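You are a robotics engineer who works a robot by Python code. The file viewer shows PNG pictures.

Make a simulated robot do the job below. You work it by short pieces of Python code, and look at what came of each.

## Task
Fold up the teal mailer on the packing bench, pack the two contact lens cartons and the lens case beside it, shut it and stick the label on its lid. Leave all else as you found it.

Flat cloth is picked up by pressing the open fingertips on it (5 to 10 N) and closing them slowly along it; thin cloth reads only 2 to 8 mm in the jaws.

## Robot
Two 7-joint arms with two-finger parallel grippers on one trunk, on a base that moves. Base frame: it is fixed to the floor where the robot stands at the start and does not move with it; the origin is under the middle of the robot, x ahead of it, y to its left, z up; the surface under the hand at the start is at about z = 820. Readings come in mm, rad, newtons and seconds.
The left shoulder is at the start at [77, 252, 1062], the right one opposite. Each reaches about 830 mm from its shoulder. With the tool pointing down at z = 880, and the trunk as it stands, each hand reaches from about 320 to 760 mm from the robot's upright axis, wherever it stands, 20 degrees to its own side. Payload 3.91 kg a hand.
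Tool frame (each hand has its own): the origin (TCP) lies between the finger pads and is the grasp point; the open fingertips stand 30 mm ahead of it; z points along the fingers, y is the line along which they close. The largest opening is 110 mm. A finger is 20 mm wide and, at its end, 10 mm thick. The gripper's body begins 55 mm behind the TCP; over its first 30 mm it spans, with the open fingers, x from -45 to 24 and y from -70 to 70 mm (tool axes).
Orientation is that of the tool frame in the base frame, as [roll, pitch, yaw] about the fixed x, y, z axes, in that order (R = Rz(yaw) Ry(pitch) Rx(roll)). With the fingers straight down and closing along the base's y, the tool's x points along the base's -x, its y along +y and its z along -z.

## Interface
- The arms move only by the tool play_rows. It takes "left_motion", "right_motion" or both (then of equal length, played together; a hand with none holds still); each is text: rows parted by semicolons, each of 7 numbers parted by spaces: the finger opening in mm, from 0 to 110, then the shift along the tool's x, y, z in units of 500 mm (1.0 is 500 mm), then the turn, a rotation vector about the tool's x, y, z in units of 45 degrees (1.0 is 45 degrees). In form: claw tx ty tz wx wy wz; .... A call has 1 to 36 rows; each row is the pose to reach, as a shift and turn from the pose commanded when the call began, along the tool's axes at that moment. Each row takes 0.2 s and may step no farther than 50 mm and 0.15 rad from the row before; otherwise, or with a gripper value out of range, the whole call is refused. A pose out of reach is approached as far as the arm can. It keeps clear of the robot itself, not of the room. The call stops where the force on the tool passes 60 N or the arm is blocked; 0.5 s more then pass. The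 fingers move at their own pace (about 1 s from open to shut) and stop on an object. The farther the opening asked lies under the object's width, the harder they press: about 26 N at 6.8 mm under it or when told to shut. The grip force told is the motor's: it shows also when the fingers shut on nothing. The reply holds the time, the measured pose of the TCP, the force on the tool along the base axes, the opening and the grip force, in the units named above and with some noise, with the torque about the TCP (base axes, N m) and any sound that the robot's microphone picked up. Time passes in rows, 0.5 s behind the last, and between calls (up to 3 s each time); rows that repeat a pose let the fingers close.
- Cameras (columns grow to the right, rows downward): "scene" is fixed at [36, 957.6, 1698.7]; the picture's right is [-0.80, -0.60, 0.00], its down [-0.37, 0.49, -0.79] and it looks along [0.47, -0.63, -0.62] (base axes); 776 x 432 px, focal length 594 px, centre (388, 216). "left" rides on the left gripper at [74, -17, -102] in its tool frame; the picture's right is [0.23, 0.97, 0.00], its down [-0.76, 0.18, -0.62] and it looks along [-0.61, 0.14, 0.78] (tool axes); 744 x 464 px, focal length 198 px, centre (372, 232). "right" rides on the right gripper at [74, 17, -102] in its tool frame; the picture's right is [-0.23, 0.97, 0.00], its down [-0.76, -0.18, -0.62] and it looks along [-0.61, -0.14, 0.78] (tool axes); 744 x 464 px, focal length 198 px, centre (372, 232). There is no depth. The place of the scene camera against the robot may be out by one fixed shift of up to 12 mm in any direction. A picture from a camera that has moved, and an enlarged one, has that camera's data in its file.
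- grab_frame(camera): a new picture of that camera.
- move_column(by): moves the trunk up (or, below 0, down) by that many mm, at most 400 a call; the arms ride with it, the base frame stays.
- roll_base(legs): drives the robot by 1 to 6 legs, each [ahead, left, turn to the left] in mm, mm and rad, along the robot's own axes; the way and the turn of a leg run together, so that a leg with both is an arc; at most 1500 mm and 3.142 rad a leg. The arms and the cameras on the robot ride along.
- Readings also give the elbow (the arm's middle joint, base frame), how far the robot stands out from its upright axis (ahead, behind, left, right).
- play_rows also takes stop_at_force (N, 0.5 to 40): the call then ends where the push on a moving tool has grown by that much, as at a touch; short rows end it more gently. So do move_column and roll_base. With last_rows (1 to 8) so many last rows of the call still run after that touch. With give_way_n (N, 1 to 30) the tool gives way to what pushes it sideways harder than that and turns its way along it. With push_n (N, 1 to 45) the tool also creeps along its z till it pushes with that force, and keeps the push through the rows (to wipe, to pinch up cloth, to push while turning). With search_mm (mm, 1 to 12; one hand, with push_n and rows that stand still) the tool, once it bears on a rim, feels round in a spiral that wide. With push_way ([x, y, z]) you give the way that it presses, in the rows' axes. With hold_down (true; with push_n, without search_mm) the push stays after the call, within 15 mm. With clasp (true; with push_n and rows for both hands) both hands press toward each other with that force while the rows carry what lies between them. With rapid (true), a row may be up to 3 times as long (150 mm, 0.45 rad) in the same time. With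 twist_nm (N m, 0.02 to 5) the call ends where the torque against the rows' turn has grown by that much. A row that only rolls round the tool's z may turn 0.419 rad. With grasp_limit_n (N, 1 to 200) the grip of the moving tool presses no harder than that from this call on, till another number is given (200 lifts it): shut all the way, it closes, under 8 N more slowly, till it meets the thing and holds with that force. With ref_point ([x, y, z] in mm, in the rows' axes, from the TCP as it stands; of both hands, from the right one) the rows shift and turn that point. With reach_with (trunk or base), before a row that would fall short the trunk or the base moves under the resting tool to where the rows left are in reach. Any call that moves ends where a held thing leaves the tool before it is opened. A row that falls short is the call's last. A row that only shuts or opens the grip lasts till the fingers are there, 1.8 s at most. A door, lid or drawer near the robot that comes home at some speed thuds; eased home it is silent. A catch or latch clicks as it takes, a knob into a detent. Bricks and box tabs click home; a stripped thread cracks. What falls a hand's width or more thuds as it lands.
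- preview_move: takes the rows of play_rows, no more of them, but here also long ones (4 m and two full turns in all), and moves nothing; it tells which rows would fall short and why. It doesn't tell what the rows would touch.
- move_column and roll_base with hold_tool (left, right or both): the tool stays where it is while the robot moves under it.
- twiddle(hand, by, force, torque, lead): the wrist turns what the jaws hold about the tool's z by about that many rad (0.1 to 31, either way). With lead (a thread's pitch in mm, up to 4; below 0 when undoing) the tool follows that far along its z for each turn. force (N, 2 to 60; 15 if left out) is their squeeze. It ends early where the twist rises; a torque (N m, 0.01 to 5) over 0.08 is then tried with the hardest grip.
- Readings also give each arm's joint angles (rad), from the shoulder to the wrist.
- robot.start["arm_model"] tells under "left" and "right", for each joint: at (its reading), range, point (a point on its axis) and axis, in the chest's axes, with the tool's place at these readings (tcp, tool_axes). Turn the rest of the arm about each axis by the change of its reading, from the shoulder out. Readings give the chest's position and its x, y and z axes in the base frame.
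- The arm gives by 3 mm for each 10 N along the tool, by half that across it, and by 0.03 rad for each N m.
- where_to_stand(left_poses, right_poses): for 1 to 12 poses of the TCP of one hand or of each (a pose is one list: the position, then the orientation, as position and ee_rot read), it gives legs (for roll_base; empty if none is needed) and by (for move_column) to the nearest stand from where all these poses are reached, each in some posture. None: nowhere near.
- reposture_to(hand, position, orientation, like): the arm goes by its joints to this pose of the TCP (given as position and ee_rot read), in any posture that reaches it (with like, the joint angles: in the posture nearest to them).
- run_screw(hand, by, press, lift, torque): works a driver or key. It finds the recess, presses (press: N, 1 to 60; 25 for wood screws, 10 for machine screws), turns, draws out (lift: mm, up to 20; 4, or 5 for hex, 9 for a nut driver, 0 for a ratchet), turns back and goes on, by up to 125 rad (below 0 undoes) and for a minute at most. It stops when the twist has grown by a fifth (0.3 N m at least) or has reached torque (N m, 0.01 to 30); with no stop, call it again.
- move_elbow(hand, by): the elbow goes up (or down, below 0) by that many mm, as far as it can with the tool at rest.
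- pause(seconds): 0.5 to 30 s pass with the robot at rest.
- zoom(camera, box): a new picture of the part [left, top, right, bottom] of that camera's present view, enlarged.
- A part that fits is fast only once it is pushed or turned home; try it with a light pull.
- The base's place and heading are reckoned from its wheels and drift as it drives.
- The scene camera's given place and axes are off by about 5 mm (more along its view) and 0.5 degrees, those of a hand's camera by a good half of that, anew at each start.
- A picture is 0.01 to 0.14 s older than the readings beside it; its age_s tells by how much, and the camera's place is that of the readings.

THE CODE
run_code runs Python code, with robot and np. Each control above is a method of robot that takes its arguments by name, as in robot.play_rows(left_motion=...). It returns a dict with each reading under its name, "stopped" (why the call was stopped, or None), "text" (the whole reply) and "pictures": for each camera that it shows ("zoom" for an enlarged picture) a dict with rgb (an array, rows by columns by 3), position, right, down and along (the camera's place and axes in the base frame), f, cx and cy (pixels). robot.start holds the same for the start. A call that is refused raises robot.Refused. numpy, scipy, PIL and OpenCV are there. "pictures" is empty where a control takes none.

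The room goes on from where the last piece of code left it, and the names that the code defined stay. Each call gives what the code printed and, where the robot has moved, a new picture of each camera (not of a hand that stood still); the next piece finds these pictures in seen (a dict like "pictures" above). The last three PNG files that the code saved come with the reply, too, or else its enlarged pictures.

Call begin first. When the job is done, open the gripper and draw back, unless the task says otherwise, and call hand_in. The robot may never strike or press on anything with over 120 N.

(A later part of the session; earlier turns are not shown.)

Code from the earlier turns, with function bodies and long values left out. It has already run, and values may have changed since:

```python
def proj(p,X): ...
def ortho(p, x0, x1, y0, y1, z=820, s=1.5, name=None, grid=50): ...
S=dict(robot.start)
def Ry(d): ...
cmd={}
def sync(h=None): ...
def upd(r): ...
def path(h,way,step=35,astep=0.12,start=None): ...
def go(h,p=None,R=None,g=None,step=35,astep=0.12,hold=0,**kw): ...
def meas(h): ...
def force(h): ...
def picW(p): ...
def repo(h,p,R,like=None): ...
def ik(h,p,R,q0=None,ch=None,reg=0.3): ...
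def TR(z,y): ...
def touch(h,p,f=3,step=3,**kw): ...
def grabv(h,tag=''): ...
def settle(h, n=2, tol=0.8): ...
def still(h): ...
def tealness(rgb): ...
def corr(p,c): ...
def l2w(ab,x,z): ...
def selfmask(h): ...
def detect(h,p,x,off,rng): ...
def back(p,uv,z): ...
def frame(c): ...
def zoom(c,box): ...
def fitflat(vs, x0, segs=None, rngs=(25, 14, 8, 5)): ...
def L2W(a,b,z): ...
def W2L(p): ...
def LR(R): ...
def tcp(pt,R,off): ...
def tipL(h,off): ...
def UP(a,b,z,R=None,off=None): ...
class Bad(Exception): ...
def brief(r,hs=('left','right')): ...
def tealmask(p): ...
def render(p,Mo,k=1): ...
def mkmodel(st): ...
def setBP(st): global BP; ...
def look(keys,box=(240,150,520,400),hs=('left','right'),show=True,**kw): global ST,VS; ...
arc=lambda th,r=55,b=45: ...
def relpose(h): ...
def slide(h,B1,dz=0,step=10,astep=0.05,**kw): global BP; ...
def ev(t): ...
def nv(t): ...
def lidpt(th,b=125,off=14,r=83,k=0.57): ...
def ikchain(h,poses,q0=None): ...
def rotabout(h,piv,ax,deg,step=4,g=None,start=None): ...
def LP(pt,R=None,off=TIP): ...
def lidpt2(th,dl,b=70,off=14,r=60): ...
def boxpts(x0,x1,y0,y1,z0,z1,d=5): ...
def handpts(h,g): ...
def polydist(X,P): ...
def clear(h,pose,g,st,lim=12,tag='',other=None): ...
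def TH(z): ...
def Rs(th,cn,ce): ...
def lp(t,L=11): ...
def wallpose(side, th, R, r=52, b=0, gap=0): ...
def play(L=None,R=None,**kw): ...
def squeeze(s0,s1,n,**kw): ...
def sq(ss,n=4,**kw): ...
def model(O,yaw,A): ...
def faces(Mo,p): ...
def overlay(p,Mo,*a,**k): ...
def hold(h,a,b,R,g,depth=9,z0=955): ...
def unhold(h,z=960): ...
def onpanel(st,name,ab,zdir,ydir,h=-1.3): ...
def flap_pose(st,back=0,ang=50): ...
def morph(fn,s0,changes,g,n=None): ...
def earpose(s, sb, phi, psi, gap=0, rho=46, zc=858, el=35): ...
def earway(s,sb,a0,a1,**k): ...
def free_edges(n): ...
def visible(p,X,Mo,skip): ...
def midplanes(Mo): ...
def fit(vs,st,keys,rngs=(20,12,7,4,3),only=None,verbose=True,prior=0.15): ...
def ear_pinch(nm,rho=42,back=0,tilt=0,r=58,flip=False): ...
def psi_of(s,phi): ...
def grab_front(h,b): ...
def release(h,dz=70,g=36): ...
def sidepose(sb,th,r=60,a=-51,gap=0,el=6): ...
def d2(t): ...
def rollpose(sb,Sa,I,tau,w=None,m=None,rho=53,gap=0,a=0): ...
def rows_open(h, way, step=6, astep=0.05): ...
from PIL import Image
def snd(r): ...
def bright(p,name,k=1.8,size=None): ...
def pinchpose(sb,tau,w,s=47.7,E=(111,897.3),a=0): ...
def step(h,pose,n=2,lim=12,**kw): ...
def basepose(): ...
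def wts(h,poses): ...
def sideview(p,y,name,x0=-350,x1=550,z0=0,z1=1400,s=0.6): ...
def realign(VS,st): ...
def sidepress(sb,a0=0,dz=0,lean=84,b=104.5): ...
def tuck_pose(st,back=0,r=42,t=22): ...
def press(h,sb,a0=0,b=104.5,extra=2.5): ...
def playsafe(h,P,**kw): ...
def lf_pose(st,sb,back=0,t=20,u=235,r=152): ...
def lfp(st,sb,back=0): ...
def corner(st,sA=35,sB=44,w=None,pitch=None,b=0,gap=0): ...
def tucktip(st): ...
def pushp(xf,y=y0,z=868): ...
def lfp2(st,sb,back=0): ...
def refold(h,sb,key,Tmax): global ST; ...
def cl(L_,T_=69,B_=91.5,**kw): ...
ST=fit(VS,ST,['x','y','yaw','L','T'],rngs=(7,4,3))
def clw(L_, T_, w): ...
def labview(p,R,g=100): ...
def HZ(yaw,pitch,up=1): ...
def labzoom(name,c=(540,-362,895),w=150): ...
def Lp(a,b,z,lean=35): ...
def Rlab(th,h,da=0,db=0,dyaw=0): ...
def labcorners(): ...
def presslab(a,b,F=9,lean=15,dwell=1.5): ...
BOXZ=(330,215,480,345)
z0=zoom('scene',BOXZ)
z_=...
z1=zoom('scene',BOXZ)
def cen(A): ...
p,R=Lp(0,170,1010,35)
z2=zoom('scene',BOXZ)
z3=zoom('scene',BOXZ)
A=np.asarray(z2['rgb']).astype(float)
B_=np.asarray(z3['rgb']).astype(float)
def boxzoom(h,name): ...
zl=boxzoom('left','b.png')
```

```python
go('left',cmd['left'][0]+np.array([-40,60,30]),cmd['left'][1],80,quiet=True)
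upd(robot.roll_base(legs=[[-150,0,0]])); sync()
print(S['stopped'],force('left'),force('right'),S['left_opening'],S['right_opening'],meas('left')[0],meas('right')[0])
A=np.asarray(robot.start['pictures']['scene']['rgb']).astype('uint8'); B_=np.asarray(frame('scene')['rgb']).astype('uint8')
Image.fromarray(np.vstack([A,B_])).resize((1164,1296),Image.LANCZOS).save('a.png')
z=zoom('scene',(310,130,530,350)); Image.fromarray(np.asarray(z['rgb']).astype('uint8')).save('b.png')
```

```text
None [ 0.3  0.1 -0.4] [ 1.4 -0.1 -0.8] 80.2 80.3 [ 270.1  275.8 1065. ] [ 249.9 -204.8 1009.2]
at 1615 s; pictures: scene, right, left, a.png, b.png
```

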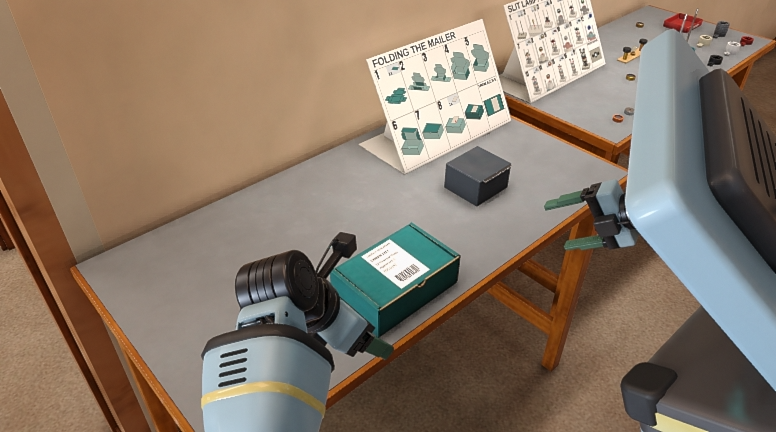

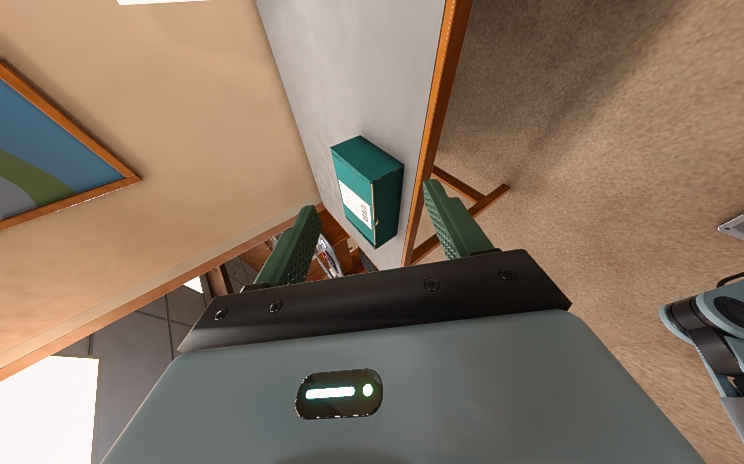

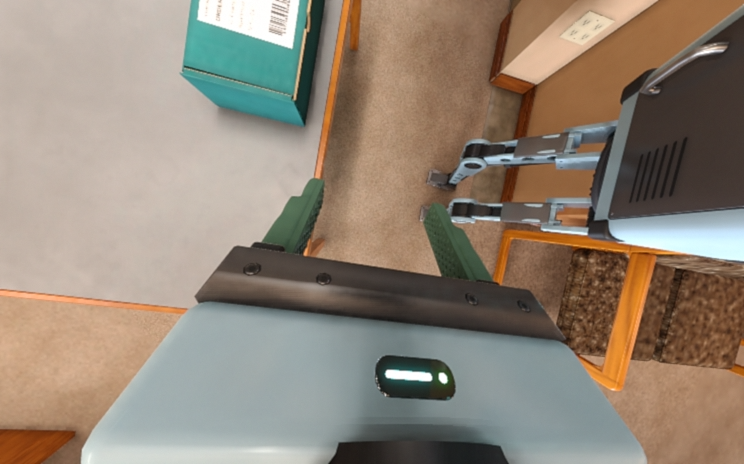

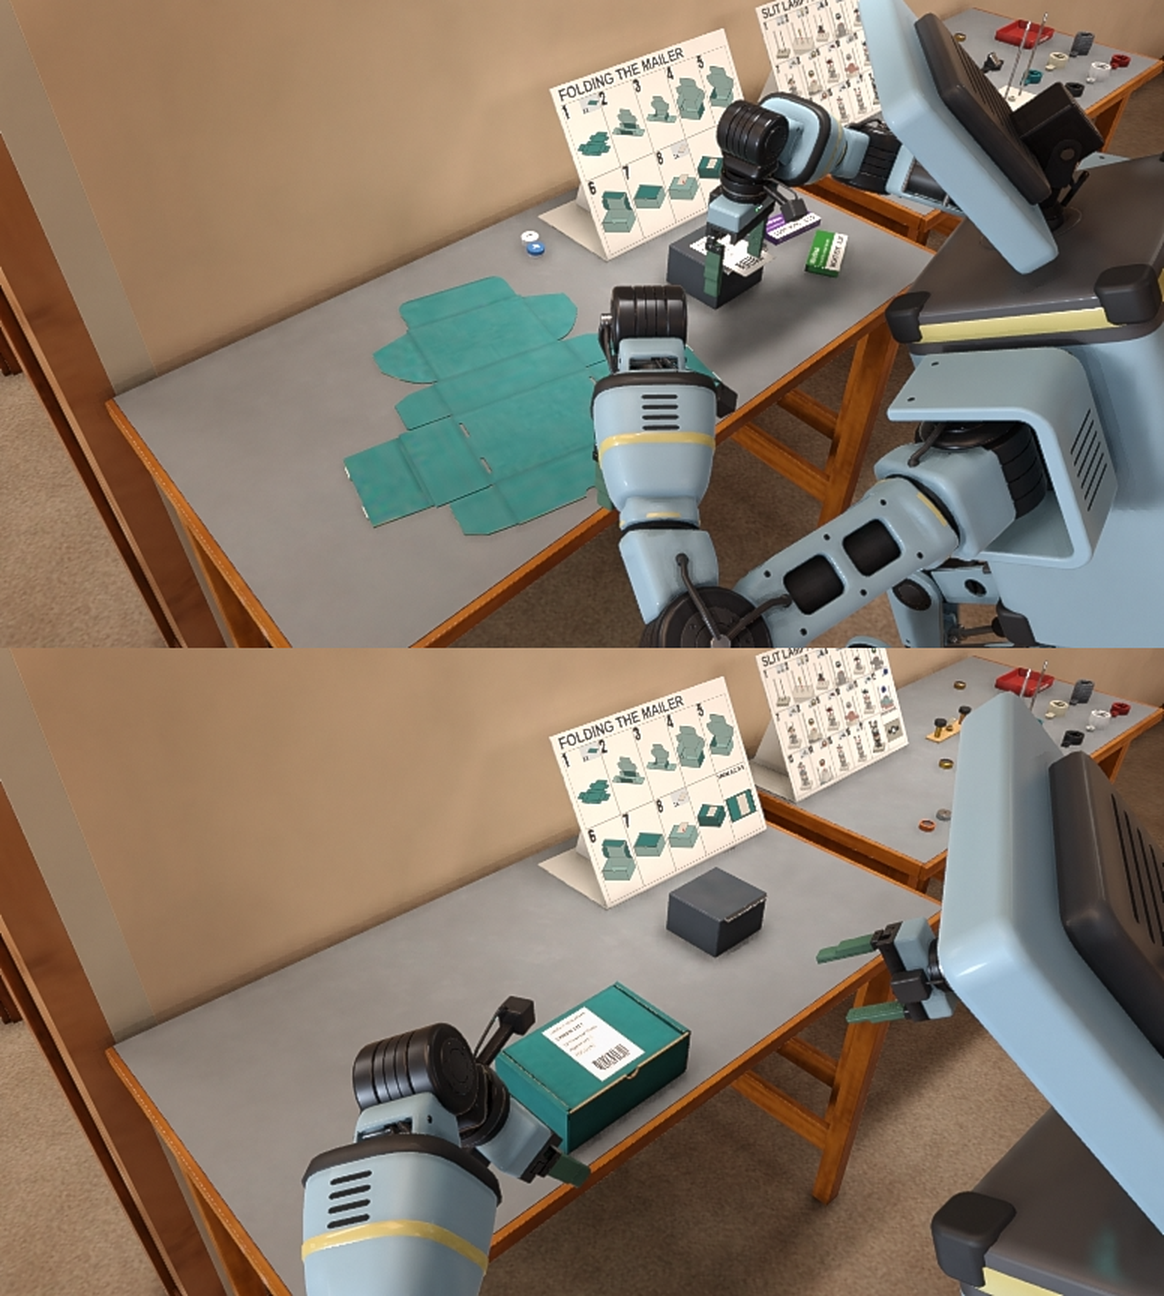

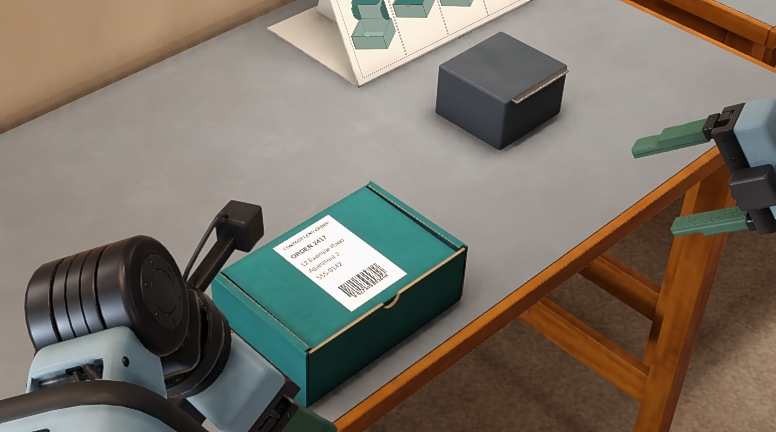

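```python
z=zoom('scene',(440,75,530,140))
```

```text
at 1615 s; pictures: 2618_zoom.png
```

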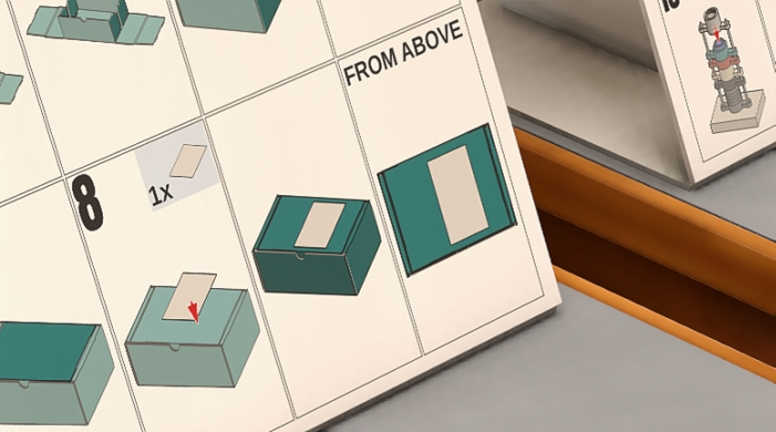

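Request:
hand_in()

```text
Handed in.
```

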